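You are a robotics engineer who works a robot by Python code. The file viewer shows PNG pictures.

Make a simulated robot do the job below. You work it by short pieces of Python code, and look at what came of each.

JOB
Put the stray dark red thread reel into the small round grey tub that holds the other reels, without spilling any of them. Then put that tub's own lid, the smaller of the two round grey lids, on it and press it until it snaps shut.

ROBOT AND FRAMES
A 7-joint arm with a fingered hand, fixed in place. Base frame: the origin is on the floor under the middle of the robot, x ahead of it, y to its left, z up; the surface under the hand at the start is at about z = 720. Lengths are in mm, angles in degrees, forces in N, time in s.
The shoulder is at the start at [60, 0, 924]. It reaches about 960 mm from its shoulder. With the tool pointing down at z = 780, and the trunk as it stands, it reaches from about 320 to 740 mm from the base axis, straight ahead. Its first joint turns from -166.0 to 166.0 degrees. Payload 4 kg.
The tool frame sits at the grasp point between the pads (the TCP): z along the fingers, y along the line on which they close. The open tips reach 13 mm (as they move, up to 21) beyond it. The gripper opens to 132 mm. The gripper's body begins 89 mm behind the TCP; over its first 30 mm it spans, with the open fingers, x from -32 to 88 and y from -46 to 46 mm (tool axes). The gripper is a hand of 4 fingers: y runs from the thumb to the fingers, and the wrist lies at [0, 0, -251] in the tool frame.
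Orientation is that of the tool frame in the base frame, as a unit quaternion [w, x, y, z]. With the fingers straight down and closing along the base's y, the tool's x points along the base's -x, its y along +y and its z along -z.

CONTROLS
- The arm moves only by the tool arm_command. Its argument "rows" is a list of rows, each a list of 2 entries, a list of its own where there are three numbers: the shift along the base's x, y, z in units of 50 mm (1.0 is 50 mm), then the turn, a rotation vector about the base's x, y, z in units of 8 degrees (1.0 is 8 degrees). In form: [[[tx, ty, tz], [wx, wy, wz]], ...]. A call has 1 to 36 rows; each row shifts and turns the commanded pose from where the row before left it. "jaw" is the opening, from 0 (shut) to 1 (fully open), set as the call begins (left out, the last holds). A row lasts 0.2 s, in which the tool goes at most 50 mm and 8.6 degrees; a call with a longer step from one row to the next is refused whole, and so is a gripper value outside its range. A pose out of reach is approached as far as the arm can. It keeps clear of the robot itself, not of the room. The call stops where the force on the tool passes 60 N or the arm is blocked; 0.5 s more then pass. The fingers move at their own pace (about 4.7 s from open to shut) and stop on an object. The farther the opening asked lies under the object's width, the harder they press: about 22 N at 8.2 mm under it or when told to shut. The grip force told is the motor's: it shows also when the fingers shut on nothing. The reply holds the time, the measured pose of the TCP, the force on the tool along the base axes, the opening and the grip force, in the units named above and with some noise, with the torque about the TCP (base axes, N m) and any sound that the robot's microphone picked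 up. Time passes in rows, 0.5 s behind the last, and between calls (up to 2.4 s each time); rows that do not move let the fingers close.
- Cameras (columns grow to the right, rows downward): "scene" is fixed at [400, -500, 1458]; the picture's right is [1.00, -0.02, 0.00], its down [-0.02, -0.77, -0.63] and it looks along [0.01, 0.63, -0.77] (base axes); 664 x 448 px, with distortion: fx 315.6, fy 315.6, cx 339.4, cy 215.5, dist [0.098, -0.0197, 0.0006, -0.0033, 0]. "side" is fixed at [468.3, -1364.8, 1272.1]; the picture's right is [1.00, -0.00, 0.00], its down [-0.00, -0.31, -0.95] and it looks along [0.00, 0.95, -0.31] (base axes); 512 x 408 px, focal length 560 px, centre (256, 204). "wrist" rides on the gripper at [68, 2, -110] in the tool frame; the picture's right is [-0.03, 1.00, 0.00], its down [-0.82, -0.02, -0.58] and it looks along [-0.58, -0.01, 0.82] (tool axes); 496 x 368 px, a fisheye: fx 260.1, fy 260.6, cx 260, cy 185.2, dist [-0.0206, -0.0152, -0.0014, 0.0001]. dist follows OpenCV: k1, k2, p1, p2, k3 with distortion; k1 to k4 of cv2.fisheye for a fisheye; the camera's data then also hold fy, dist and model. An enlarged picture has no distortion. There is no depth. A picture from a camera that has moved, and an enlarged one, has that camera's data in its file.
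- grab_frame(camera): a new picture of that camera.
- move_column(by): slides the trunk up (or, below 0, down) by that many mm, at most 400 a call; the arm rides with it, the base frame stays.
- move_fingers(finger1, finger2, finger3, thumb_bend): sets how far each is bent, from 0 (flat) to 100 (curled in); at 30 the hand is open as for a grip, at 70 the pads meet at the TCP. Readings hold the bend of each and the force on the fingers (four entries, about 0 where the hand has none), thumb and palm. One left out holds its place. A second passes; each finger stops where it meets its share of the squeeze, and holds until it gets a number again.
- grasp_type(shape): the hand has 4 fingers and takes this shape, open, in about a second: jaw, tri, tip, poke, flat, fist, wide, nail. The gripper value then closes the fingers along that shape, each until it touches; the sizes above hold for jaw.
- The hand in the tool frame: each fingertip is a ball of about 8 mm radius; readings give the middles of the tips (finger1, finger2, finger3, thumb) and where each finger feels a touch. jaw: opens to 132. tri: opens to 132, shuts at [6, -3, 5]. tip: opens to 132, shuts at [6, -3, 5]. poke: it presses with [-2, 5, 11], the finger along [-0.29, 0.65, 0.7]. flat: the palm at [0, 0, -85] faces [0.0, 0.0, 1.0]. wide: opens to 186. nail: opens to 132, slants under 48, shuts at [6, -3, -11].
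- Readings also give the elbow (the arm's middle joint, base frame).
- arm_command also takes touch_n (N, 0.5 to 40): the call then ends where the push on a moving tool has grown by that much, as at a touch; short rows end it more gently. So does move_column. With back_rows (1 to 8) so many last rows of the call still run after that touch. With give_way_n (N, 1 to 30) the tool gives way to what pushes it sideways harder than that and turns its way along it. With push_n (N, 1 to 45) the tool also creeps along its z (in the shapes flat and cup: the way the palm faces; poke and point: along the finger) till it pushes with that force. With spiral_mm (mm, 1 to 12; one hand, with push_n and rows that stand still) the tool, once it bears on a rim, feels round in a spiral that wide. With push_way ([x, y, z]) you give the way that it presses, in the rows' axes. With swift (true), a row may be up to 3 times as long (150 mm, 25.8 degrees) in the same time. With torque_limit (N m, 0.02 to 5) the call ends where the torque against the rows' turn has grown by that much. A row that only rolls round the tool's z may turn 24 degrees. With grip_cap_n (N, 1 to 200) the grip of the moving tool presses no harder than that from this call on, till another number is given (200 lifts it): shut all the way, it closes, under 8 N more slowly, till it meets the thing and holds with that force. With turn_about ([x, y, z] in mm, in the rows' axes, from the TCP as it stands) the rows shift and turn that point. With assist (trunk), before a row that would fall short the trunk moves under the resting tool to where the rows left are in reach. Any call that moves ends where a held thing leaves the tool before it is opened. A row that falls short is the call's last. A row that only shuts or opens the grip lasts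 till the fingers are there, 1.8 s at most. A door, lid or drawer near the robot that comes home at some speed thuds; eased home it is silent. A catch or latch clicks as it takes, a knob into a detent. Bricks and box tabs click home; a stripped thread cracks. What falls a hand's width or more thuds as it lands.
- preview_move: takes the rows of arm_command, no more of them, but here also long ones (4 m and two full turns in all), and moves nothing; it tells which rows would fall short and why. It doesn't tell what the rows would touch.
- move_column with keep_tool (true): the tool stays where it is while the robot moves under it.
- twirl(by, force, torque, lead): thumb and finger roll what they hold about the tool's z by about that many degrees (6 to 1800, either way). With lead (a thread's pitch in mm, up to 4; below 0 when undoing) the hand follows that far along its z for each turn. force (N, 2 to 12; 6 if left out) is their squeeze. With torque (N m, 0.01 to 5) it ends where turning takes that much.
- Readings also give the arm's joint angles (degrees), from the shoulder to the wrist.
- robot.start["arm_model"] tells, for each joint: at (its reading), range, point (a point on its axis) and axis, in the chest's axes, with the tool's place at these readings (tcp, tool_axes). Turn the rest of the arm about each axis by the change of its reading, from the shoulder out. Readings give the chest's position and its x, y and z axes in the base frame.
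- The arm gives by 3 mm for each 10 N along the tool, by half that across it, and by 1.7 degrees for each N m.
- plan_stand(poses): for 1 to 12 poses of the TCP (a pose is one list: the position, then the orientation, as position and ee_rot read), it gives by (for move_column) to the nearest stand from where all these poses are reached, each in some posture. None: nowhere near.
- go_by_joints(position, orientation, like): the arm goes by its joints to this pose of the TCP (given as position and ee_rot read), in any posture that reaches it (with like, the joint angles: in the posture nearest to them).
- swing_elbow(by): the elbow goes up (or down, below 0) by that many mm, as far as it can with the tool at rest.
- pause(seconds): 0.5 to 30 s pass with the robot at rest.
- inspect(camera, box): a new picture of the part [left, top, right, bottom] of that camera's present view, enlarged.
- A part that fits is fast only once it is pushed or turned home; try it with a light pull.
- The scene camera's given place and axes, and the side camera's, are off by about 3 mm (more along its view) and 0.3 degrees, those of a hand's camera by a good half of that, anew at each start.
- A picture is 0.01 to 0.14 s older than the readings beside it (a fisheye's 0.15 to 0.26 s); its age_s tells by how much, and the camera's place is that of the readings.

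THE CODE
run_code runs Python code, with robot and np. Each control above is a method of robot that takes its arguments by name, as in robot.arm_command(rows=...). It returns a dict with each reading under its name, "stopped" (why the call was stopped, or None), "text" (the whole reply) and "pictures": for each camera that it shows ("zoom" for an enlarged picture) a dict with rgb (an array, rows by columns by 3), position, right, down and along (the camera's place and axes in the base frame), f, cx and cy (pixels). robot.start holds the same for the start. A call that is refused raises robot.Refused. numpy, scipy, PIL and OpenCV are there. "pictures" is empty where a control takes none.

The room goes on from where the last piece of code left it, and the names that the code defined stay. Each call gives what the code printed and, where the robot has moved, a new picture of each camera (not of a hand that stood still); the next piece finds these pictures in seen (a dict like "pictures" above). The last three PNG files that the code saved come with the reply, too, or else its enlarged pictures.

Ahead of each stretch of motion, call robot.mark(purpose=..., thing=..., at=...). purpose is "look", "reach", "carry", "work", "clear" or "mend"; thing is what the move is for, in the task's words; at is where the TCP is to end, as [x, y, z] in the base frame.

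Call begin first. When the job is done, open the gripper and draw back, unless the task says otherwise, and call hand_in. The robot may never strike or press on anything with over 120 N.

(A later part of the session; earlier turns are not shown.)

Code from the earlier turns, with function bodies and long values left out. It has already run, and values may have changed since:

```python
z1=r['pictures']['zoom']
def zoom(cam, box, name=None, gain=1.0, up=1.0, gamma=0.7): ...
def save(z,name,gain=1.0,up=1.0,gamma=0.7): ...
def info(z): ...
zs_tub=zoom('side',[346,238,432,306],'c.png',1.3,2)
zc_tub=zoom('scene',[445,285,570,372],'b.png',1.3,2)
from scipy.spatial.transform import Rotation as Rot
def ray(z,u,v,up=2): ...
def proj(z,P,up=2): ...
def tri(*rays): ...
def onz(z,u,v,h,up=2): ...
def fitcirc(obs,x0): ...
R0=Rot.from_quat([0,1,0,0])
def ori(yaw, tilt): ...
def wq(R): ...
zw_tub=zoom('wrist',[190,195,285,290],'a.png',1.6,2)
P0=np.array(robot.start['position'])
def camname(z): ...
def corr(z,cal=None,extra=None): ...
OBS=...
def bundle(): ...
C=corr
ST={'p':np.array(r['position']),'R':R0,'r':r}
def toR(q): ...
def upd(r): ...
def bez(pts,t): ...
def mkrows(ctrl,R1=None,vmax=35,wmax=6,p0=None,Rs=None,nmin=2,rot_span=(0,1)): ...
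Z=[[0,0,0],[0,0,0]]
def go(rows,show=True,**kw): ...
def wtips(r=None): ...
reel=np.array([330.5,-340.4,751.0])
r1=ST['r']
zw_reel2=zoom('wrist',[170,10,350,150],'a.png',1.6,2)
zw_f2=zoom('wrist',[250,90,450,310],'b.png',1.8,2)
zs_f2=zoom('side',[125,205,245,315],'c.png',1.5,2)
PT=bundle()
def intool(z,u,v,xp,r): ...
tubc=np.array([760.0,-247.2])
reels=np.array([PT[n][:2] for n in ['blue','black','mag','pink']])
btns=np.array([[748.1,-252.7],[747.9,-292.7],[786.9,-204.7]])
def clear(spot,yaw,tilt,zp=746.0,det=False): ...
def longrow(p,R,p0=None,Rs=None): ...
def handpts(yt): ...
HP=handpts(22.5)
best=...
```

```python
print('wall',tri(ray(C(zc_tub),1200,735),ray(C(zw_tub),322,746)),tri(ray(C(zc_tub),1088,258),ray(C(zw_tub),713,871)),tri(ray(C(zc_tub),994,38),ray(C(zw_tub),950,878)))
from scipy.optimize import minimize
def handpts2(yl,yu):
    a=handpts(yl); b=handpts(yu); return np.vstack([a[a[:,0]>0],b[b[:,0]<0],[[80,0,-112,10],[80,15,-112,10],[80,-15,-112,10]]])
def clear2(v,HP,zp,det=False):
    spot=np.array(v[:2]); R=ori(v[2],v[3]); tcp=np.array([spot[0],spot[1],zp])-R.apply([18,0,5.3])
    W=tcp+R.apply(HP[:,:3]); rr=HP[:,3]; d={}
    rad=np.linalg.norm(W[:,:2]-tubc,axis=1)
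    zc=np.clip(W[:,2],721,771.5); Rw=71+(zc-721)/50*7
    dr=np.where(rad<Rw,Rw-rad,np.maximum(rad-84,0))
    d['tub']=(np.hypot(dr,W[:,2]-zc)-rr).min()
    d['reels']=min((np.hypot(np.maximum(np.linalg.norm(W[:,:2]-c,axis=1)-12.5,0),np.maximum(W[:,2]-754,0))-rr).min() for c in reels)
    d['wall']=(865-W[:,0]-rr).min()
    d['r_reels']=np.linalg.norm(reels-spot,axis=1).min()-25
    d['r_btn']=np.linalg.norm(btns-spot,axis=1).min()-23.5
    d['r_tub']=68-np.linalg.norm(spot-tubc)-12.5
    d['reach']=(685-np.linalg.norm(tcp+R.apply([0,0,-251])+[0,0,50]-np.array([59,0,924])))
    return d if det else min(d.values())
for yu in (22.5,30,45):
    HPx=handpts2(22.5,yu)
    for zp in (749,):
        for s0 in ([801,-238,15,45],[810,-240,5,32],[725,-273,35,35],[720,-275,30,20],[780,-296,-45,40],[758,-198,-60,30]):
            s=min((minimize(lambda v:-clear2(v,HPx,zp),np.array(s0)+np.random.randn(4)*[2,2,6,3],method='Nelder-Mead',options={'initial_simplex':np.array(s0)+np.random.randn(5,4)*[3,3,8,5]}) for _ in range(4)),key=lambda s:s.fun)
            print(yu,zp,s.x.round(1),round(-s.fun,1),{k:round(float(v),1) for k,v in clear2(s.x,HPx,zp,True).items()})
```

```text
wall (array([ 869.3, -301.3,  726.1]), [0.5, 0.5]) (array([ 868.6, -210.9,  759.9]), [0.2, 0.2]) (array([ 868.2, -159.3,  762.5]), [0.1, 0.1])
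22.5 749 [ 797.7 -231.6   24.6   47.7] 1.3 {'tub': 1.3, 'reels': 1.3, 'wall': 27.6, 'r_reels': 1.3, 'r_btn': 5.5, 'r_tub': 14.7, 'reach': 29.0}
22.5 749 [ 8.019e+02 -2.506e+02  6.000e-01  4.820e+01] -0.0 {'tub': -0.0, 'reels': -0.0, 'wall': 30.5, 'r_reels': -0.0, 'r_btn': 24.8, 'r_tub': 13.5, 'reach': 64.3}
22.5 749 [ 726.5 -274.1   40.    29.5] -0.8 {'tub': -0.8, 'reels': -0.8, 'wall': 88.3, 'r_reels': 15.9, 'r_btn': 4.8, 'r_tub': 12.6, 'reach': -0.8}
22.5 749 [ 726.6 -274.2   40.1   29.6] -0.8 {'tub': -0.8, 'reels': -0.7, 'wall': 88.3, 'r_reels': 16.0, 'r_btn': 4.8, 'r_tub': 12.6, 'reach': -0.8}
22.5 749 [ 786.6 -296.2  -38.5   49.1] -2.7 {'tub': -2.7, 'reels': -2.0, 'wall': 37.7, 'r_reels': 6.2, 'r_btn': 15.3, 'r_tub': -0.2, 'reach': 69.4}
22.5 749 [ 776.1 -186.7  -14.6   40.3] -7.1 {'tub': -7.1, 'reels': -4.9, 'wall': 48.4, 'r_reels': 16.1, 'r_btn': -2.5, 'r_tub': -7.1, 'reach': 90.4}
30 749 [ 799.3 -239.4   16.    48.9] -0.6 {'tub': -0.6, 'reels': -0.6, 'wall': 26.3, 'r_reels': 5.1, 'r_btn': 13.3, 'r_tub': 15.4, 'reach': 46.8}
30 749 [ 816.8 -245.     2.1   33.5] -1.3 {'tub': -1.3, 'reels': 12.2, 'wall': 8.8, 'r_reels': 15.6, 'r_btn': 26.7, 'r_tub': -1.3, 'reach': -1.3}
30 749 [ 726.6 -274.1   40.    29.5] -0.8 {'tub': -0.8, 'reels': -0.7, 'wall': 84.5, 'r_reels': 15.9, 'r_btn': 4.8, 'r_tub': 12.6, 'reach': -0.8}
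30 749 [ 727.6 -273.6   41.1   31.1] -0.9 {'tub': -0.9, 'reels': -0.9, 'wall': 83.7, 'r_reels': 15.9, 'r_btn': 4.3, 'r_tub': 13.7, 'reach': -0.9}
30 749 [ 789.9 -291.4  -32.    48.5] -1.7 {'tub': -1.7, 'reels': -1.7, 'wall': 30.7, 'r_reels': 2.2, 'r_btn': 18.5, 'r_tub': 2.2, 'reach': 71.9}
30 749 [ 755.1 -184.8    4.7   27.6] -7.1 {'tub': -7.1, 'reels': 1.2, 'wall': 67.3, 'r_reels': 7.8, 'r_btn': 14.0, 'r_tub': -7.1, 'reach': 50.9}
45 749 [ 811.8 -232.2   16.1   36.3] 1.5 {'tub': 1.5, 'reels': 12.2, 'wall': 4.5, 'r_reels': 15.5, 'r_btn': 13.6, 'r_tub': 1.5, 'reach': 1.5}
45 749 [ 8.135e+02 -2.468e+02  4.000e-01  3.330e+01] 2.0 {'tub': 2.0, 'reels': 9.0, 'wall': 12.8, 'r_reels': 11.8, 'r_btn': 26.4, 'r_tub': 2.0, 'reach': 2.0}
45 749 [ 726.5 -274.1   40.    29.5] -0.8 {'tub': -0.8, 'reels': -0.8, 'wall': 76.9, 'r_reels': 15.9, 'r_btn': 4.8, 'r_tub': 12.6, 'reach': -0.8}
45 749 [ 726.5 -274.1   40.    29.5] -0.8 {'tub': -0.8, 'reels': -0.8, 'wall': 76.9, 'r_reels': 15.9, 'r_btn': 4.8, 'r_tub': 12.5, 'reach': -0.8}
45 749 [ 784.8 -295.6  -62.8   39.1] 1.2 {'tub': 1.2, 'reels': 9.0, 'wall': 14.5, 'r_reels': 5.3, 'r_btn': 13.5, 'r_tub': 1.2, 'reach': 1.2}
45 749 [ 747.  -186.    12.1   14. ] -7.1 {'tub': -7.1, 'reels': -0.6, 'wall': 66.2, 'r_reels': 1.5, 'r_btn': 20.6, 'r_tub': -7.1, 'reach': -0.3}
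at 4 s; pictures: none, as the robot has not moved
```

```python
np.set_printoptions(suppress=True)
def ori3(yaw,tilt,roll): return Rot.from_euler('z',yaw,degrees=True)*Rot.from_euler('x',roll,degrees=True)*Rot.from_euler('y',-tilt,degrees=True)*R0
def clear3(v,HP,zp,det=False):
    spot=np.array(v[:2]); R=ori3(v[2],v[3],v[4]); tcp=np.array([spot[0],spot[1],zp])-R.apply([18,0,5.3])
    W=tcp+R.apply(HP[:,:3]); rr=HP[:,3]; d={}
    rad=np.linalg.norm(W[:,:2]-tubc,axis=1)
    zc=np.clip(W[:,2],721,771); Rw=71+(zc-721)/50*7.5
    dr=np.where(rad<Rw,Rw-rad,np.maximum(rad-84,0))
    t=(np.hypot(dr,W[:,2]-zc)-rr); d['tub']=t.min()
    d['reels']=min((np.hypot(np.maximum(np.linalg.norm(W[:,:2]-c,axis=1)-12.5,0),np.maximum(W[:,2]-754,0))-rr).min() for c in reels)-1.5
    d['wall']=(863-W[:,0]-rr).min()
    foot=spot+(Rot.from_euler('z',v[2],degrees=True)*Rot.from_euler('x',v[4],degrees=True)).apply([0,0,-25])[:2]
    d['r_reels']=min(np.linalg.norm(reels-spot,axis=1).min(),np.linalg.norm(reels-foot,axis=1).min())-25-1
    d['r_btn']=np.linalg.norm(btns-foot,axis=1).min()-23.5-1
    d['r_tub']=68-np.linalg.norm(foot-tubc)-12.5
    d['reach']=(684-np.linalg.norm(tcp+R.apply([0,0,-251])-np.array([59,0,924])))
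    d['roll']=(5-abs(v[4]))*10
    if det: d['tub_at']=HP[t.argmin()][1]
    return d if det else min(d.values())
HPx=handpts2(22.3,22.3)
for zp in (749,752):
    for s0 in ([801,-238,15,45,0],[725,-273,35,30,0],[728,-272,60,35,0],[728,-272,0,12,0]):
        s=min((minimize(lambda v:-clear3(v,HPx,zp),s0,method='Nelder-Mead',options={'maxfev':1500,'initial_simplex':np.array(s0)+np.random.randn(6,5)*[3,3,8,5,2]}) for _ in range(6)),key=lambda s:s.fun)
        print(zp,s.x.round(1),round(-s.fun,1),{k:round(float(v),1) for k,v in clear3(s.x,HPx,zp,True).items()})
```

```text
749 [ 801.9 -237.4   17.    47.7   -2.4] 0.7 {'tub': 0.7, 'reels': 0.7, 'wall': 23.4, 'r_reels': 5.8, 'r_btn': 12.5, 'r_tub': 12.4, 'reach': 47.3, 'roll': 26.0, 'tub_at': 15.0}
749 [ 725.5 -278.4   39.6   21.1   -2.8] 0.9 {'tub': 0.9, 'reels': 0.9, 'wall': 85.0, 'r_reels': 18.7, 'r_btn': 0.9, 'r_tub': 8.9, 'reach': 0.9, 'roll': 22.1, 'tub_at': -42.2}
749 [ 724.1 -279.6   37.8   18.3   -4. ] 1.1 {'tub': 1.1, 'reels': 1.1, 'wall': 86.0, 'r_reels': 19.4, 'r_btn': 1.1, 'r_tub': 7.0, 'reach': 3.1, 'roll': 10.3, 'tub_at': 40.4}
749 [ 730.2 -265.9  -14.    21.6   -5.1] -0.6 {'tub': -0.6, 'reels': -0.6, 'wall': 86.4, 'r_reels': 9.0, 'r_btn': -0.5, 'r_tub': 18.7, 'reach': 37.9, 'roll': -0.6, 'tub_at': -39.3}
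752 [ 800.6 -231.2   22.8   48.4   -0.5] 2.4 {'tub': 2.4, 'reels': 2.4, 'wall': 23.5, 'r_reels': 3.2, 'r_btn': 5.6, 'r_tub': 11.9, 'reach': 35.5, 'roll': 44.5, 'tub_at': 22.3}
752 [ 725.  -278.4   39.    22.4   -2.2] 1.6 {'tub': 1.6, 'reels': 1.6, 'wall': 86.0, 'r_reels': 18.6, 'r_btn': 1.6, 'r_tub': 8.5, 'reach': 1.6, 'roll': 28.4, 'tub_at': 40.4}
752 [ 722.6 -280.1   36.6   15.4   -4.8] 1.9 {'tub': 1.9, 'reels': 1.9, 'wall': 86.9, 'r_reels': 19.6, 'r_btn': 1.9, 'r_tub': 5.4, 'reach': 2.3, 'roll': 1.9, 'tub_at': 40.4}
752 [ 732.1 -269.   -10.1   19.9   -5. ] 0.1 {'tub': 0.4, 'reels': 0.1, 'wall': 85.2, 'r_reels': 12.6, 'r_btn': 0.1, 'r_tub': 18.5, 'reach': 28.1, 'roll': 0.1, 'tub_at': -39.3}
at 4 s; pictures: none, as the robot has not moved
```

```python
Rg=ori(-25,20)
PIN=np.array([18.3,0,5.3])
g=np.array([330.6,-340.4,745.0])-Rg.apply(PIN)
robot.mark(purpose='reach', thing='stray dark red thread reel', at=g.round(1).tolist())
rows=mkrows([g+[0,0,35],g],Rg,vmax=16,rot_span=(0,0.7))
r=go(rows,jaw=0.28); t=wtips(); print(t.round(1),(t[0]+t[3])/2); print(g,np.round(wq(Rg),4))
z=zoom('wrist',[170,60,350,200],'a.png',1.6,2); print(proj(C(z),wtips()).round(0), proj(C(z),reel).round(0))
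```

```text
clock: 5.8
position: [344.2, -347.4, 755.8]
ee_rot: [0.172, 0.215, 0.96, -0.037]
ft_force: [-0.2, 0.2, -0.3]
torque: [0.02, 0.01, 0.0]
finger_gap: 36.6
gripper_force: 0.1
shape: tip
bend: [59.0, 59.0, 59.0, 59.0]
finger forces: [0.0, 0.0, 0.0, 0.1, 0.1, 0.0]
fingertips: [[18.4, 26.3, 4.9], [-18.1, 25.6, 5.0], [-18.4, -27.3, 5.1], [18.7, -26.0, 4.5]]
joint angles: [60.5, 21.4, 4.5, 127.6, 33.7, 16.2, -152.5]
elbow: [145.7, -145.8, 1254.1]
joints allow a turn about the tool's z of: [360.0, -120.0]
trunk travel left (down, up): [-369.0, 221.0]
chest position: [-1.3, 0.1, 923.8]
chest axes: [[1.0, -0.0002, -0.0001], [0.0002, 1.0, 0.0], [0.0001, 0.0, 1.0]]
[[ 341.3 -316.9  744.9]
 [ 372.  -332.2  757.5]
 [ 349.8 -380.2  757.3]
 [ 318.7 -364.1  745. ]] [ 330.00902082 -340.51621391  744.96281406]
[ 344.54233828 -346.90141911  756.23933951] [ 0.1695  0.2132  0.9615 -0.0376]
[[734. 521.]
 [700. 823.]
 [238. 834.]
 [196. 533.]] [[468. 575.]]
at 6 s; pictures: scene, wrist, side, a.png
```

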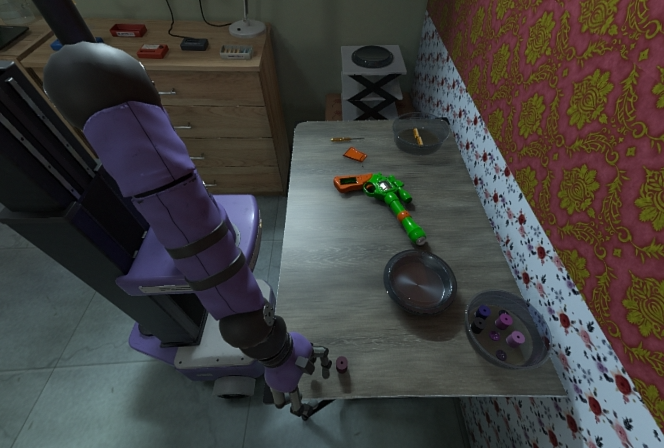

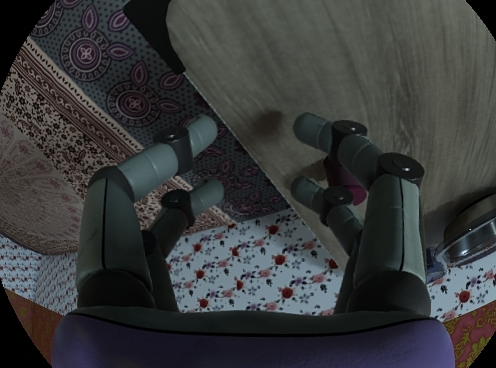

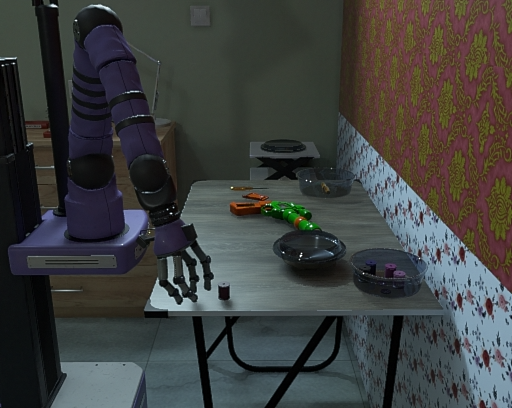

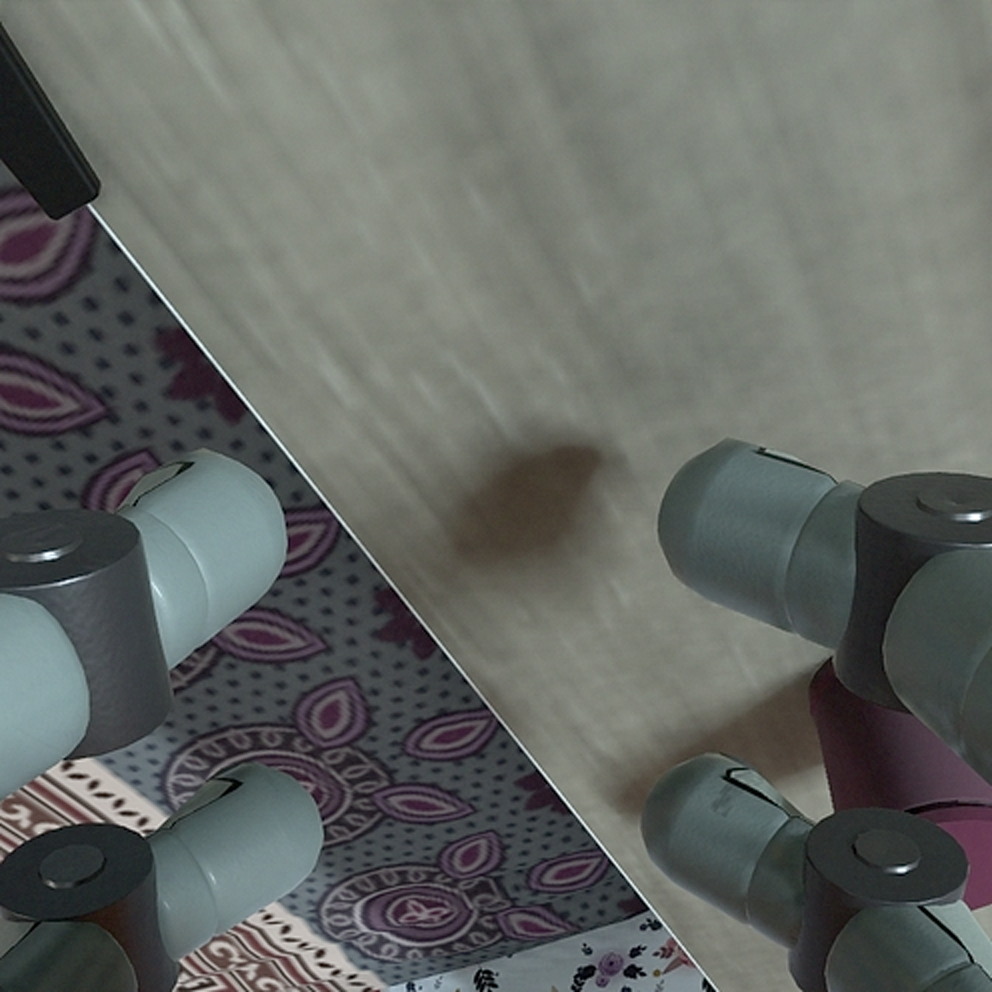

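```python
zs_reel3=zoom('side',[180,258,266,326],'a.png',1.3,2)
zc_reel3=zoom('scene',[290,330,400,405],'b.png',1.3,2)
zc_chk=zoom('scene',[370,230,570,380],'c.png',1.3,2)
print(np.abs(zc_chk['rgb'].astype(float)-z1['rgb']).mean())
print(proj(C(zc_chk),np.array([PT[n] for n in ['blue','black','mag','pink','dish']])).round(0))
```

```text
3.6553664321716397
[[761. 481.]
 [734. 554.]
 [884. 529.]
 [949. 631.]
 [368. 335.]]
at 6 s; pictures: a.png, b.png, c.png
```

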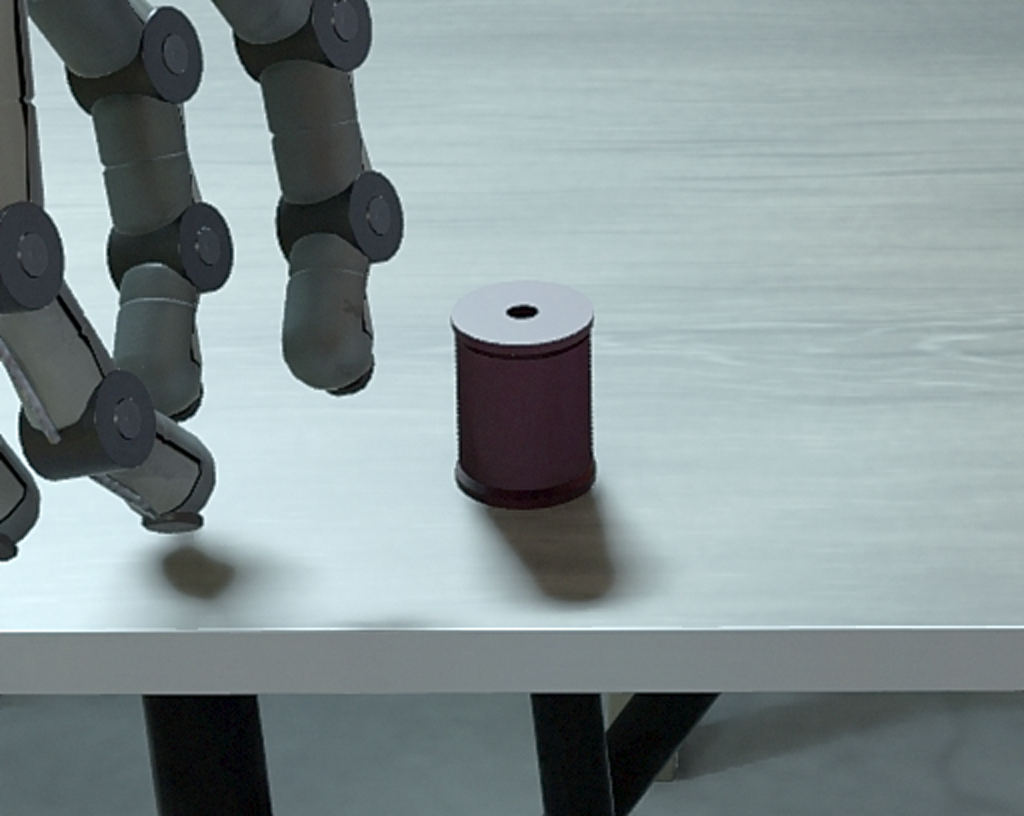

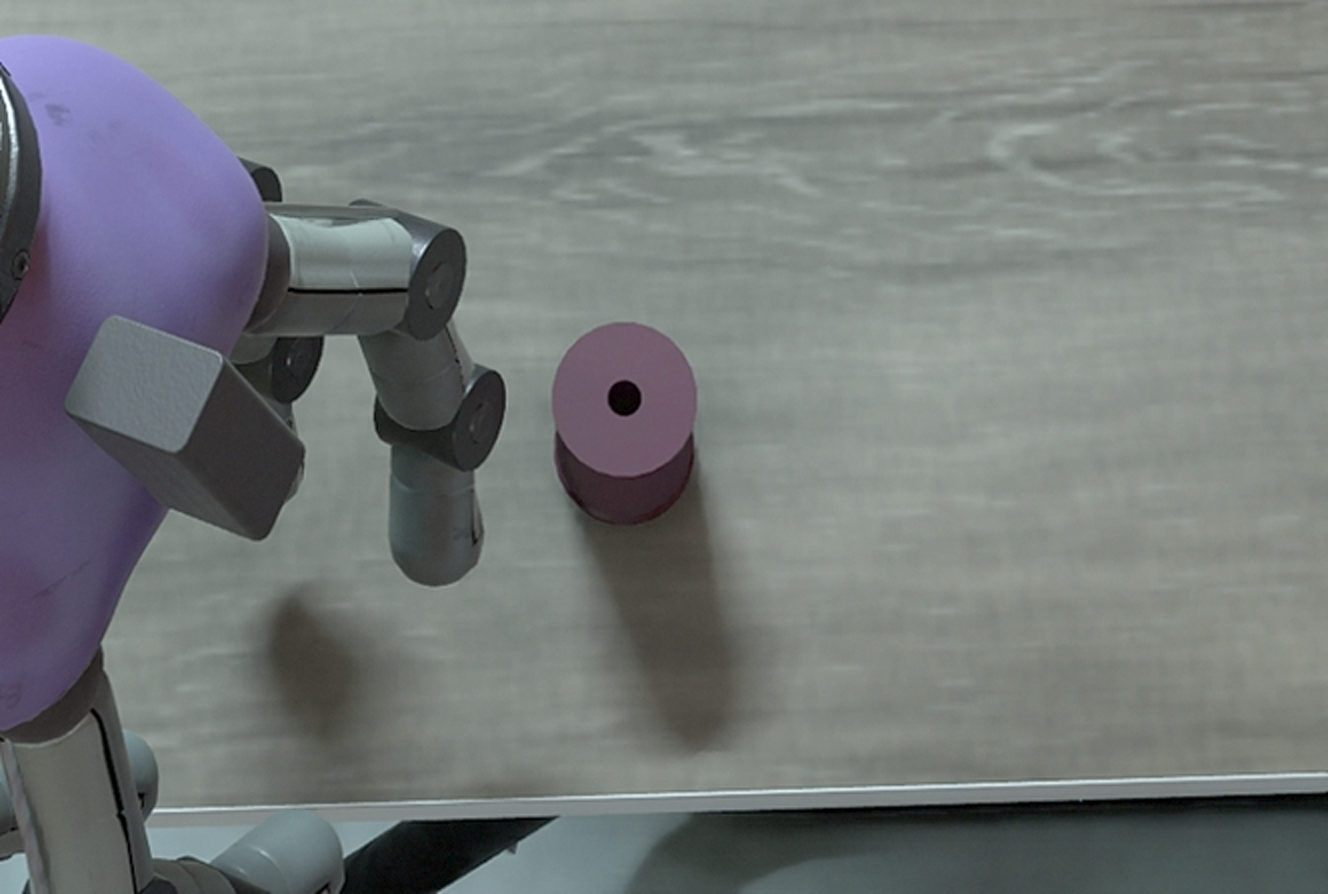

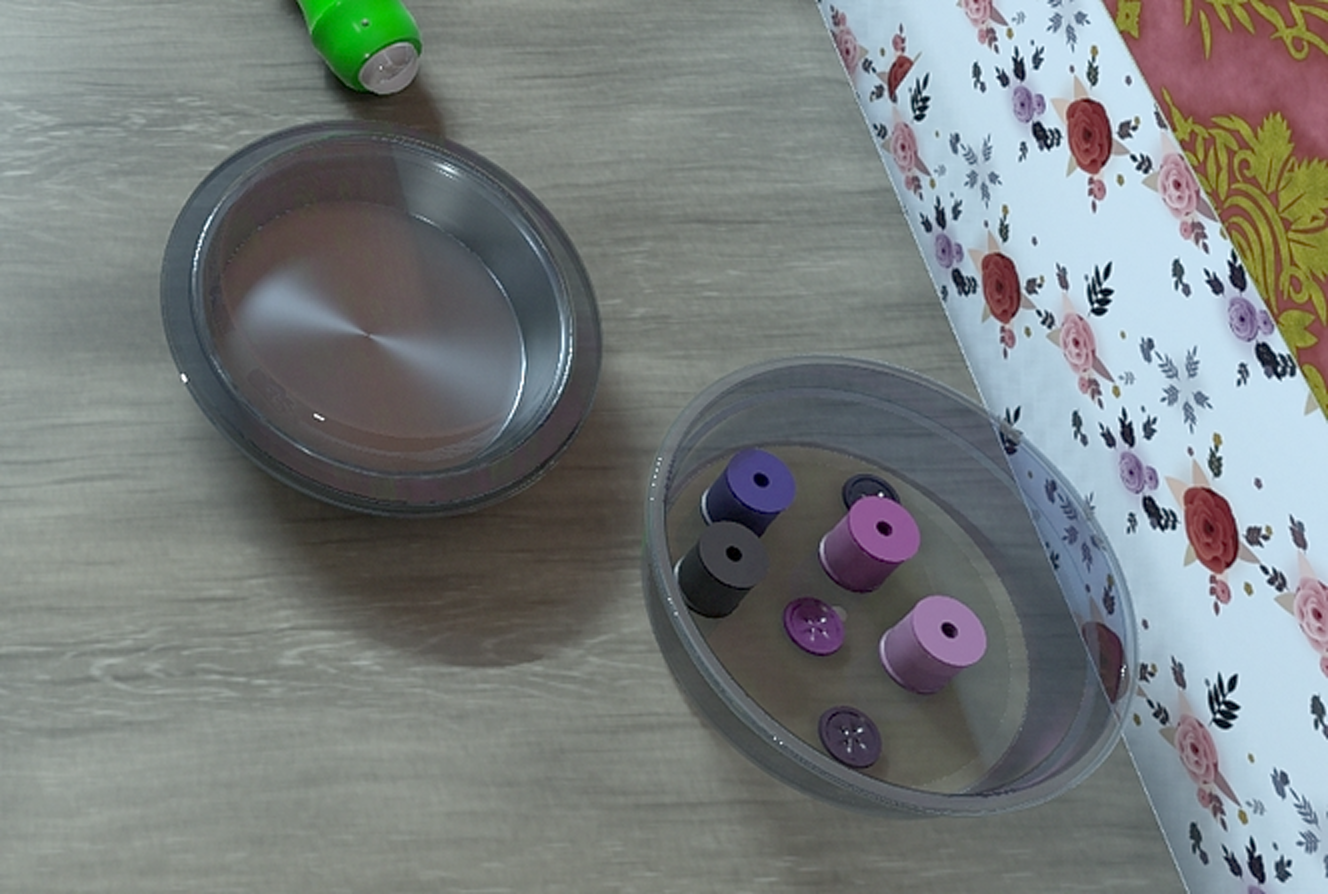

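```python
reel,e=tri(ray(C(zs_reel3),522,312),ray(C(zc_reel3),624.5,398)); print(reel,e)
Rg=ori(-12,20)
g=np.array([reel[0],reel[1],745.0])-Rg.apply([18.5,0,4.8])
rows=mkrows([ST['p']+[0,0,55],g+[0,0,62],g+[0,0,40],g],Rg,vmax=18,rot_span=(0.15,0.8))
def poses(rows,p=None,R=None):
    p=ST['p'].copy() if p is None else p; R=ST['R'] if R is None else R; out=[]
    for t,w in rows:
        p=p+np.array(t)*50; R=Rot.from_rotvec(np.radians(np.array(w)*8))*R; out.append((p,R))
    return out
H=handpts(26.3); cl=[]
for p,R in poses(rows):
    W=p+R.apply(H[:,:3]); cl.append((np.hypot(np.maximum(np.linalg.norm(W[:,:2]-reel[:2],axis=1)-12.5,0),np.maximum(W[:,2]-751,0))-H[:,3]).min().round(1))
print(cl)
if min(cl)>3.5:
    robot.mark(purpose='reach', thing='stray dark red thread reel', at=g.round(1).tolist())
    r=go(rows); t=wtips(); print(t.round(1),(t[0]+t[3])/2); print(g,np.round(wq(Rg),4))
    z=zoom('wrist',[170,60,350,200],'a.png',1.6,2); print(proj(C(z),wtips()).round(0), proj(C(z),reel).round(0))
```

```text
[ 405.8 -310.3  751. ] [0.1, 0.1]
[np.float64(19.6), np.float64(22.0), np.float64(25.6), np.float64(30.6), np.float64(36.9), np.float64(35.7), np.float64(34.0), np.float64(29.4), np.float64(19.9), np.float64(10.4), np.float64(5.8), np.float64(5.6), np.float64(5.6)]
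clock: 8.6
position: [423.5, -314.3, 754.3]
ee_rot: [0.172, 0.099, 0.98, -0.018]
ft_force: [-0.1, 0.0, 0.1]
torque: [0.0, -0.02, 0.06]
finger_gap: 36.6
gripper_force: 0.0
shape: tip
bend: [59.0, 59.0, 59.0, 59.0]
finger forces: [0.0, 0.1, 0.1, 0.0, 0.1, 0.0]
fingertips: [[18.4, 26.3, 4.9], [-18.1, 25.6, 5.0], [-18.4, -27.3, 5.1], [18.7, -26.0, 4.5]]
joint angles: [52.2, 25.1, 6.4, 120.9, 26.2, 19.5, -148.8]
elbow: [178.8, -148.1, 1243.4]
joints allow a turn about the tool's z of: [360.0, -110.0]
trunk travel left (down, up): [-369.0, 221.0]
chest position: [-1.2, 0.1, 923.8]
chest axes: [[1.0, -0.0002, -0.0002], [0.0002, 1.0, 0.0001], [0.0002, -0.0001, 1.0]]
[[ 413.4 -285.4  743.4]
 [ 447.  -293.   755.7]
 [ 436.7 -344.9  755.8]
 [ 402.6 -336.6  743.7]] [ 408.00859811 -310.99468023  743.56192155]
[ 421.19860285 -313.57307408  755.83789723] [ 0.1727  0.1029  0.9794 -0.0182]
[[740. 535.]
 [706. 833.]
 [248. 844.]
 [207. 547.]] [[475. 579.]]
at 9 s; pictures: scene, wrist, side, a.png
```

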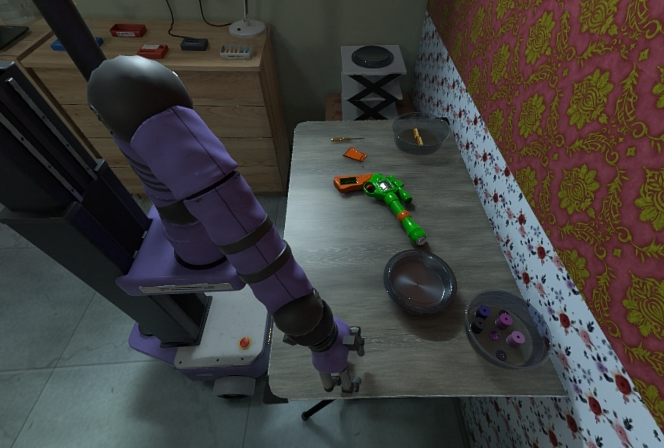

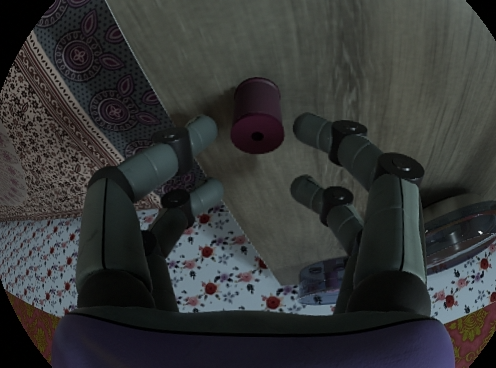

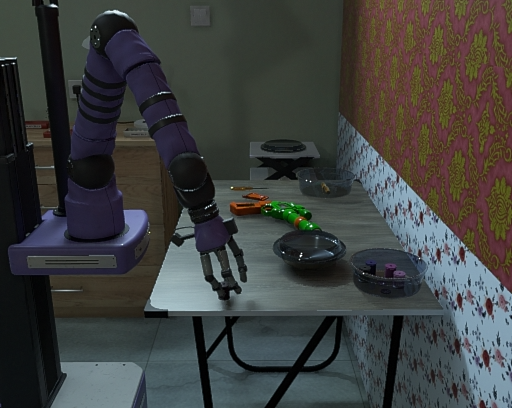

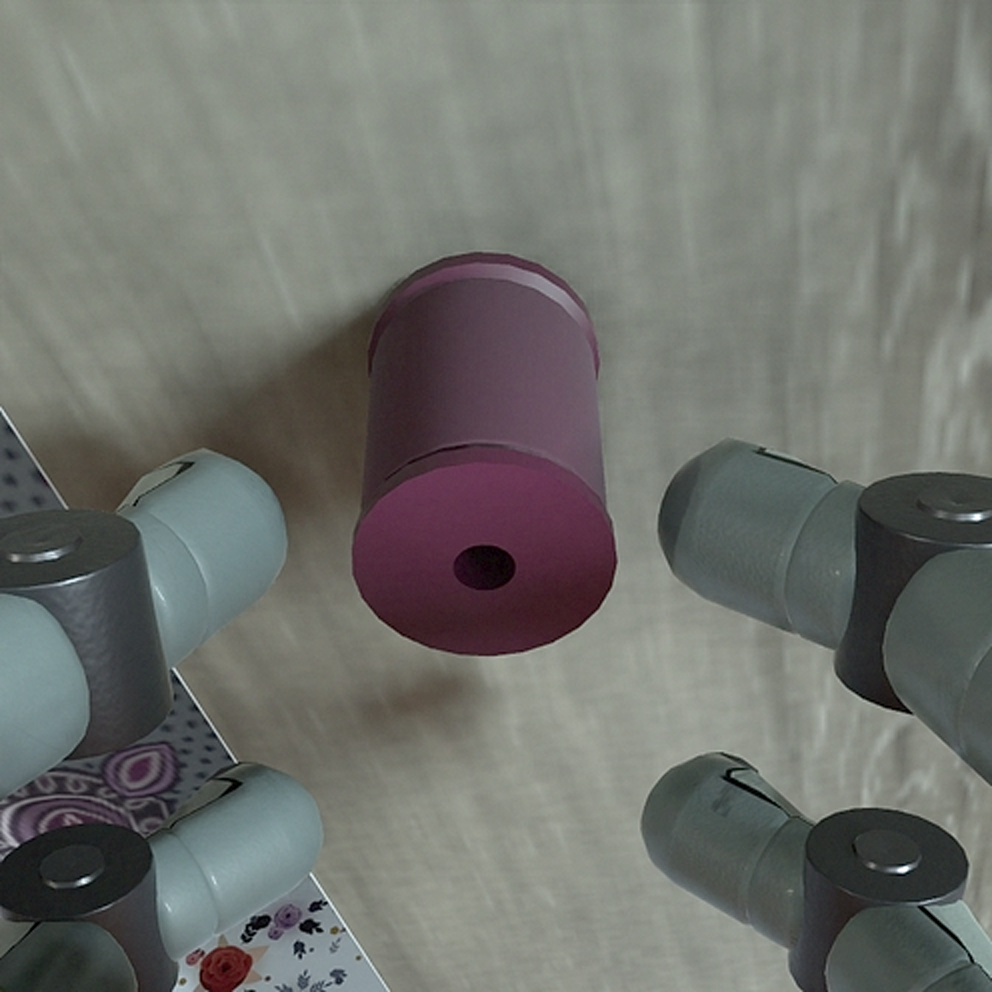

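```python
rr=robot.grab_frame(camera='wrist'); print([k for k in rr])
w0=robot.start['pictures']['wrist']
def camM(z):
    M=np.stack([z['right'],z['down'],z['along']],1).astype(float); return Rot.from_matrix(M)
Rtc=R0.inv()*camM(w0); ptc=R0.inv().apply(np.array(w0['position'])-P0)
def tcp_of(z):
    R=camM(z)*Rtc.inv(); return np.array(z['position'])-R.apply(ptc),R
def now():
    z=robot.grab_frame(camera='wrist')['pictures']['wrist']; ST['p'],ST['R']=tcp_of(z); return ST['p'],ST['R']
p,R=now(); print(p,wq(R), tcp_of(zw_reel2)[0])
q=onz(C(z),485,567.5,751); print('reel',q,'pinch',p+R.apply([18.5,0.15,4.7]))
print(robot.preview_move(rows=[Z])['text'])
print(fitcirc([(C(z),[(352,555),(617,555),(485,656),(485,458),(390,625),(580,625)])],[405,-310,751,12.5]))
```

```text
['stopped', 'text', 'taken', 'pictures']
[ 422.55785504 -313.78911665  753.6771348 ] [0.17282900562588543, 0.10046543277869124, 0.9796608695771772, -0.01736122836227305] [ 340.03505143 -345.72470899  823.74733896]
reel [ 404.64548782 -309.03042398  751.        ] pinch [ 407.14207338 -310.43473018  742.93170473]
every row is in reach
fingertips at the last pose, as now bent (base frame): [[412.0, -285.0, 744.0], [445.0, -291.0, 757.0], [435.0, -342.0, 757.0], [402.0, -335.0, 744.0]]
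(array([ 324.7, -290.3,  834.3,    0. ]), array([-0., -0.,  0.,  0., -0., -0.]))
at 9 s; pictures: scene, wrist, side
```

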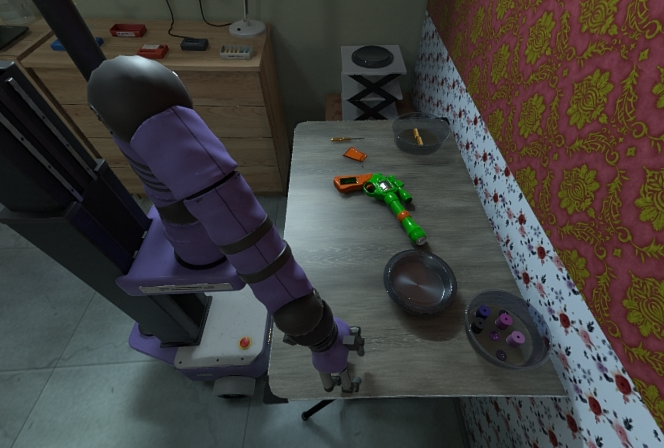

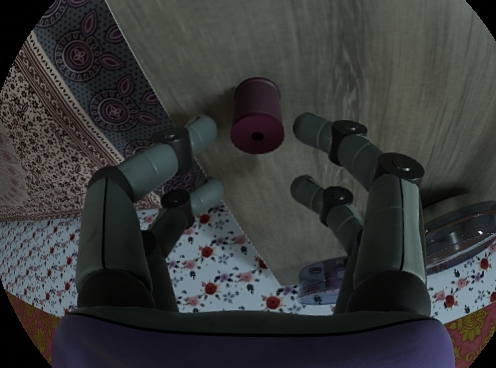

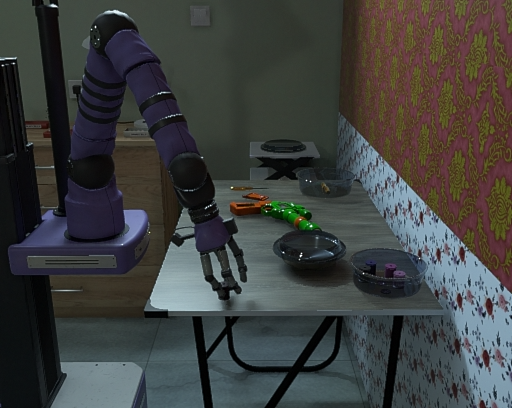

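```python
print(tcp_of(z)[0])
d=np.array([-2.3,0.9,2.0])
robot.mark(purpose='reach', thing='stray dark red thread reel', at=(ST['p']+d).round(1).tolist())
r=go([[(d/50).tolist(),[0,0,0]]],jaw=0.235,show=False); t=wtips(); print((t[0]+t[3])/2)
r=go([Z,Z],jaw=0.0,grip_cap_n=9); t=wtips(); print(t.round(1),(t[0]+t[3])/2)
z=zoom('wrist',[170,60,350,200],'a.png',1.6,2); print(proj(C(z),wtips()).round(0), proj(C(z),reel).round(0))
zz=zoom('side',[180,258,266,326],'b.png',1.3,2)
```

```text
[ 422.55785504 -313.78911665  753.6771348 ]
[ 403.62972121 -309.34293297  747.40100494]
clock: 11.6
position: [419.1, -311.5, 757.0]
ee_rot: [0.172, 0.098, 0.98, -0.018]
ft_force: [-0.6, -0.2, -0.2]
mean force: [0.06, 0.02, 0.13]
torque: [0.0, 0.01, 0.01]
finger_gap: 14.4
gripper_force: 8.9
shape: tip
bend: [65.0, 71.0, 71.0, 63.0]
finger forces: [7.4, 0.0, 0.0, 0.1, 7.5, 0.0]
fingertips: [[18.8, 15.6, 3.7], [-18.1, 5.5, 5.3], [-18.4, -5.5, 5.0], [18.2, -18.6, 4.8]]
touch: [[18.0, 10.9, 4.1], -, -, [20.0, -12.7, 4.9]]
joint angles: [52.4, 24.5, 6.5, 121.4, 26.2, 19.7, -148.9]
elbow: [177.0, -145.9, 1244.6]
joints allow a turn about the tool's z of: [360.0, -110.0]
trunk travel left (down, up): [-369.0, 221.0]
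chest position: [-1.3, 0.2, 923.8]
chest axes: [[1.0, -0.0002, -0.0001], [0.0002, 1.0, 0.0], [0.0001, 0.0, 1.0]]
[[ 406.1 -293.   747.1]
 [ 438.6 -309.8  758.2]
 [ 436.6 -320.7  758.6]
 [ 400.2 -326.7  746.3]] [ 403.17054021 -309.82422453  746.70404996]
[[650. 517.]
 [546. 819.]
 [450. 825.]
 [298. 527.]] [[474. 574.]]
at 12 s; pictures: scene, wrist, side, a.png, b.png
```

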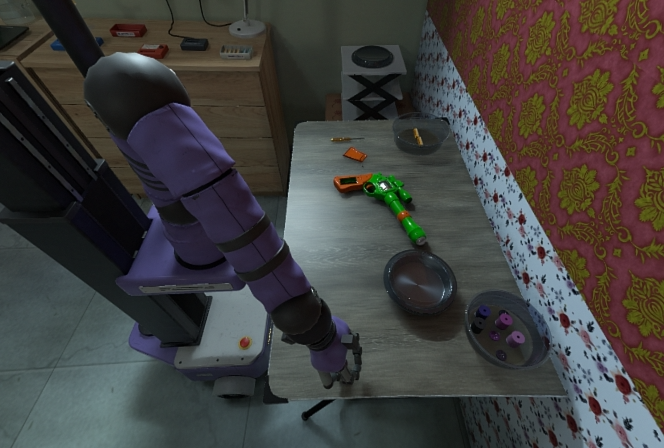

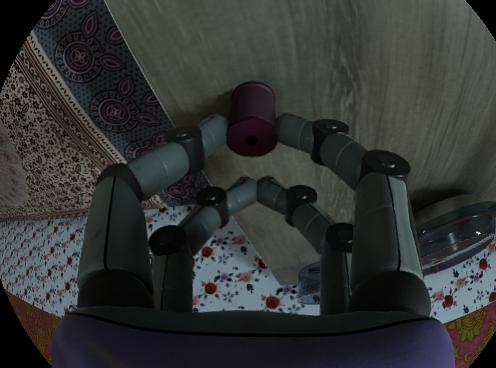

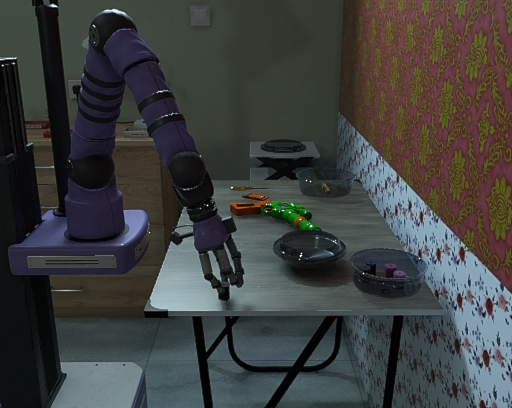

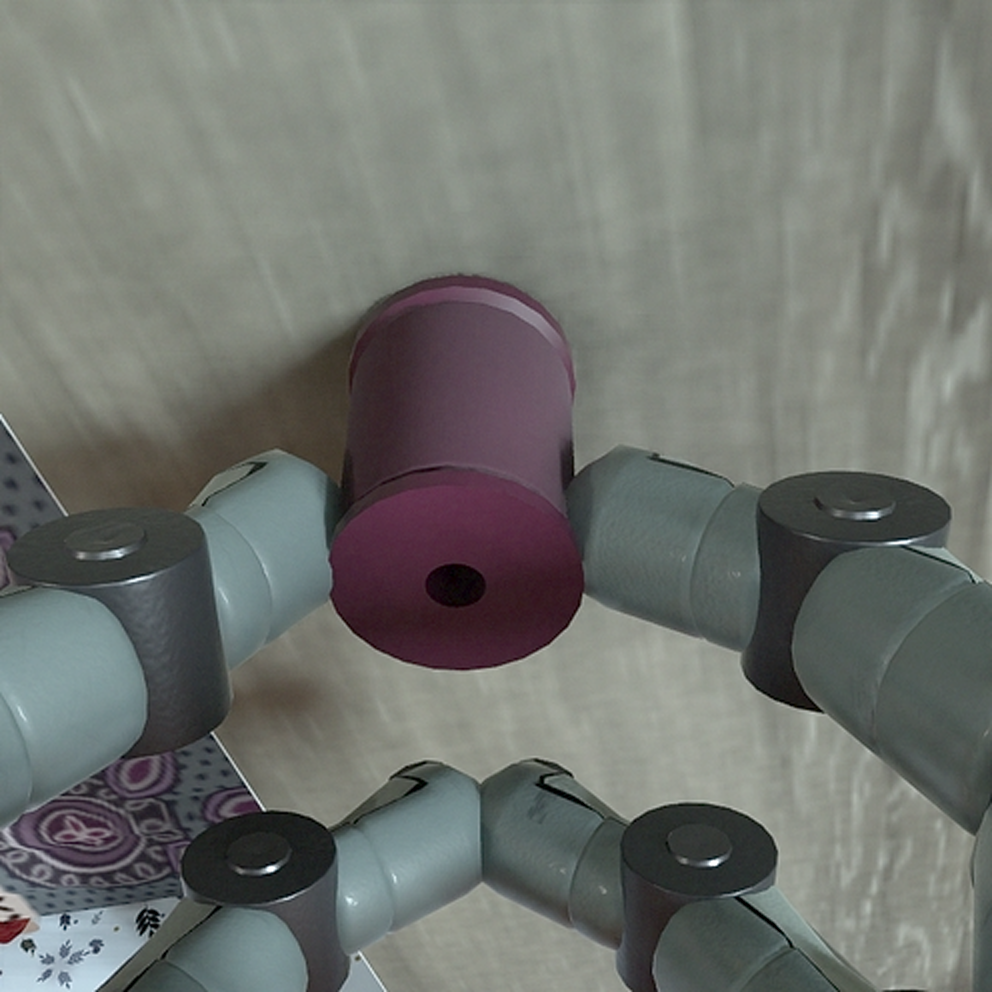

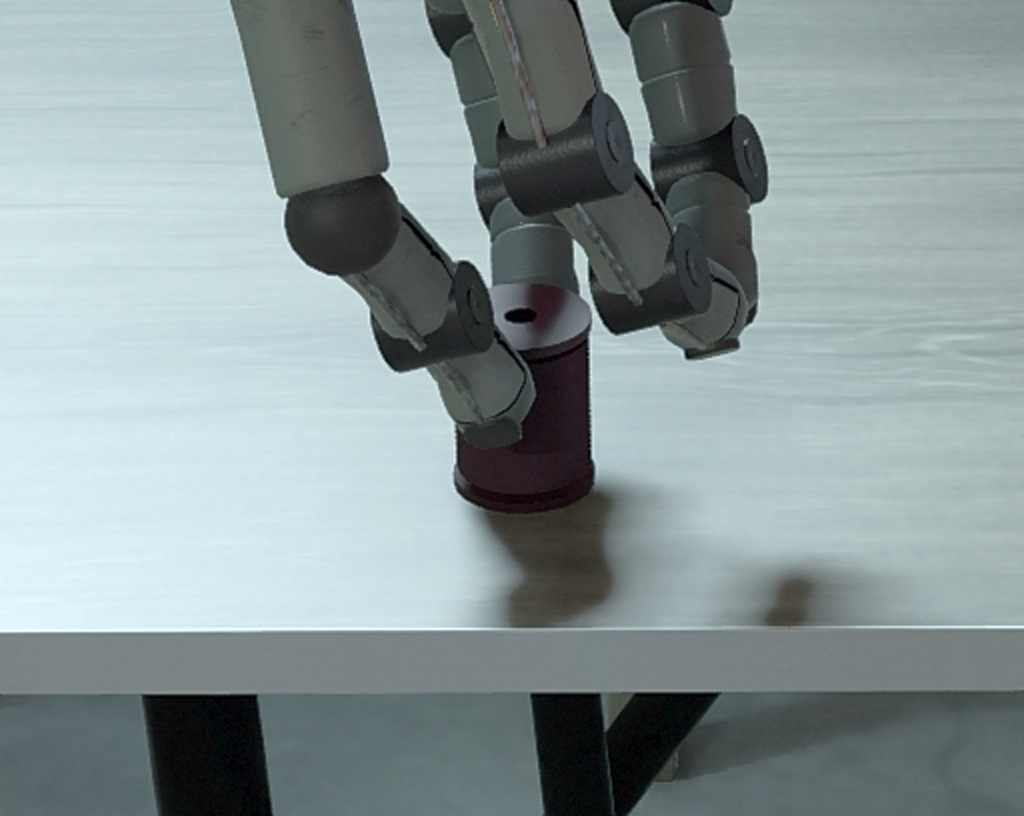

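```python
p,R=now(); top=onz(C(z),455,585,751); print(p,top,tri(ray(C(z),455,585),ray(C(zz),520,316)))
FOOT=R.inv().apply(np.array([top[0],top[1],719.7])-p); print('foot in tool',FOOT)
Rh=ori3(32,22,-1.5)
ph=np.array([724,-279.5,783])-Rh.apply(FOOT)
Rp=ori3(38,20,-3); pp=np.array([725.0,-279.0,723.3])-Rp.apply(FOOT)
print(np.linalg.norm(ph+Rh.apply([0,0,-251])-[59,0,924]),np.linalg.norm(pp+Rp.apply([0,0,-251])-[59,0,924]))
rows=mkrows([p+[0,0,100],ph+[-130,-5,45],ph+[-30,0,25],ph],Rh,vmax=32,wmax=5,rot_span=(0.1,1))
print([ (a+b.apply(FOOT)).round(0).tolist() for a,b in poses(rows)])
pv=robot.preview_move(rows=rows+mkrows([pp],Rp,p0=ph,Rs=Rh)); print(pv['text'])
if pv['text'].startswith('every'):
    robot.mark(purpose='carry', thing='stray dark red thread reel', at=pp.round(1).tolist())
    r=go(rows); print(ph,wq(Rh)); p,R=now(); print(p,wq(R))
    zw_h=zoom('wrist',[110,10,420,290],'a.png',1.6,2)
    zs_h=zoom('side',[336,215,436,305],'b.png',1.3,2)
    zc_h=zoom('scene',[445,285,570,372],'c.png',1.3,2)
    print(proj(C(zw_h),np.array([PT[n] for n in ['blue','black','mag','pink','btn2']])).round(0))
```

```text
[ 419.57583388 -312.98296687  757.34505476] [ 406.81002453 -312.48987006  751.        ] (array([ 405.7, -312.4,  751.6]), [0.4, 0.4])
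foot in tool [24.68216293 -2.04271694 31.09625896]
681.5236842248515 678.1717827822494
[[407.0, -312.0, 723.0], [408.0, -312.0, 732.0], [412.0, -311.0, 746.0], [422.0, -310.0, 762.0], [439.0, -307.0, 777.0], [461.0, -304.0, 789.0], [487.0, -301.0, 799.0], [515.0, -297.0, 806.0], [545.0, -293.0, 810.0], [575.0, -290.0, 812.0], [605.0, -287.0, 811.0], [633.0, -284.0, 809.0], [659.0, -282.0, 806.0], [681.0, -280.0, 801.0], [700.0, -280.0, 796.0], [713.0, -279.0, 790.0], [721.0, -279.0, 785.0], [724.0, -280.0, 783.0]]
every row is in reach
fingertips at the last pose, as now bent (base frame): [[711.0, -265.0, 750.0], [744.0, -252.0, 762.0], [750.0, -260.0, 762.0], [732.0, -292.0, 751.0]]
clock: 15.6
position: [731.1, -271.5, 820.1]
ee_rot: [0.191, -0.27, 0.943, 0.042]
ft_force: [0.1, -0.4, 0.0]
torque: [-0.04, 0.03, -0.04]
finger_gap: 13.9
gripper_force: 9.3
shape: tip
bend: [65.0, 71.0, 71.0, 63.0]
finger forces: [7.4, 0.0, 0.1, 0.0, 7.4, 0.0]
fingertips: [[18.8, 15.6, 3.7], [-18.1, 5.5, 5.3], [-18.4, -5.5, 5.0], [18.2, -18.6, 4.8]]
touch: [[18.1, 12.1, 4.9], -, -, [19.4, -12.7, 5.0]]
joint angles: [32.2, 59.1, 11.0, 43.0, 9.8, 65.8, -152.6]
elbow: [347.1, -177.6, 1084.8]
joints allow a turn about the tool's z of: [340.0, -20.0]
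trunk travel left (down, up): [-369.0, 221.0]
chest position: [-1.2, 0.2, 923.9]
chest axes: [[1.0, -0.0002, -0.0002], [0.0002, 1.0, 0.0], [0.0002, 0.0, 1.0]]
[ 731.91839153 -270.96877123  821.01152972] [0.18694335741371437, -0.2729507998931651, 0.9428313352588901, 0.040238230707969995]
[ 732.90735706 -271.76820037  819.67771944] [0.1907188465158723, -0.27027003311673425, 0.9427903849273136, 0.04155383100680969]
[[636. 498.]
 [612. 420.]
 [520. 545.]
 [417. 524.]
 [393. 363.]]
at 16 s; pictures: scene, wrist, side, a.png, b.png, c.png
```

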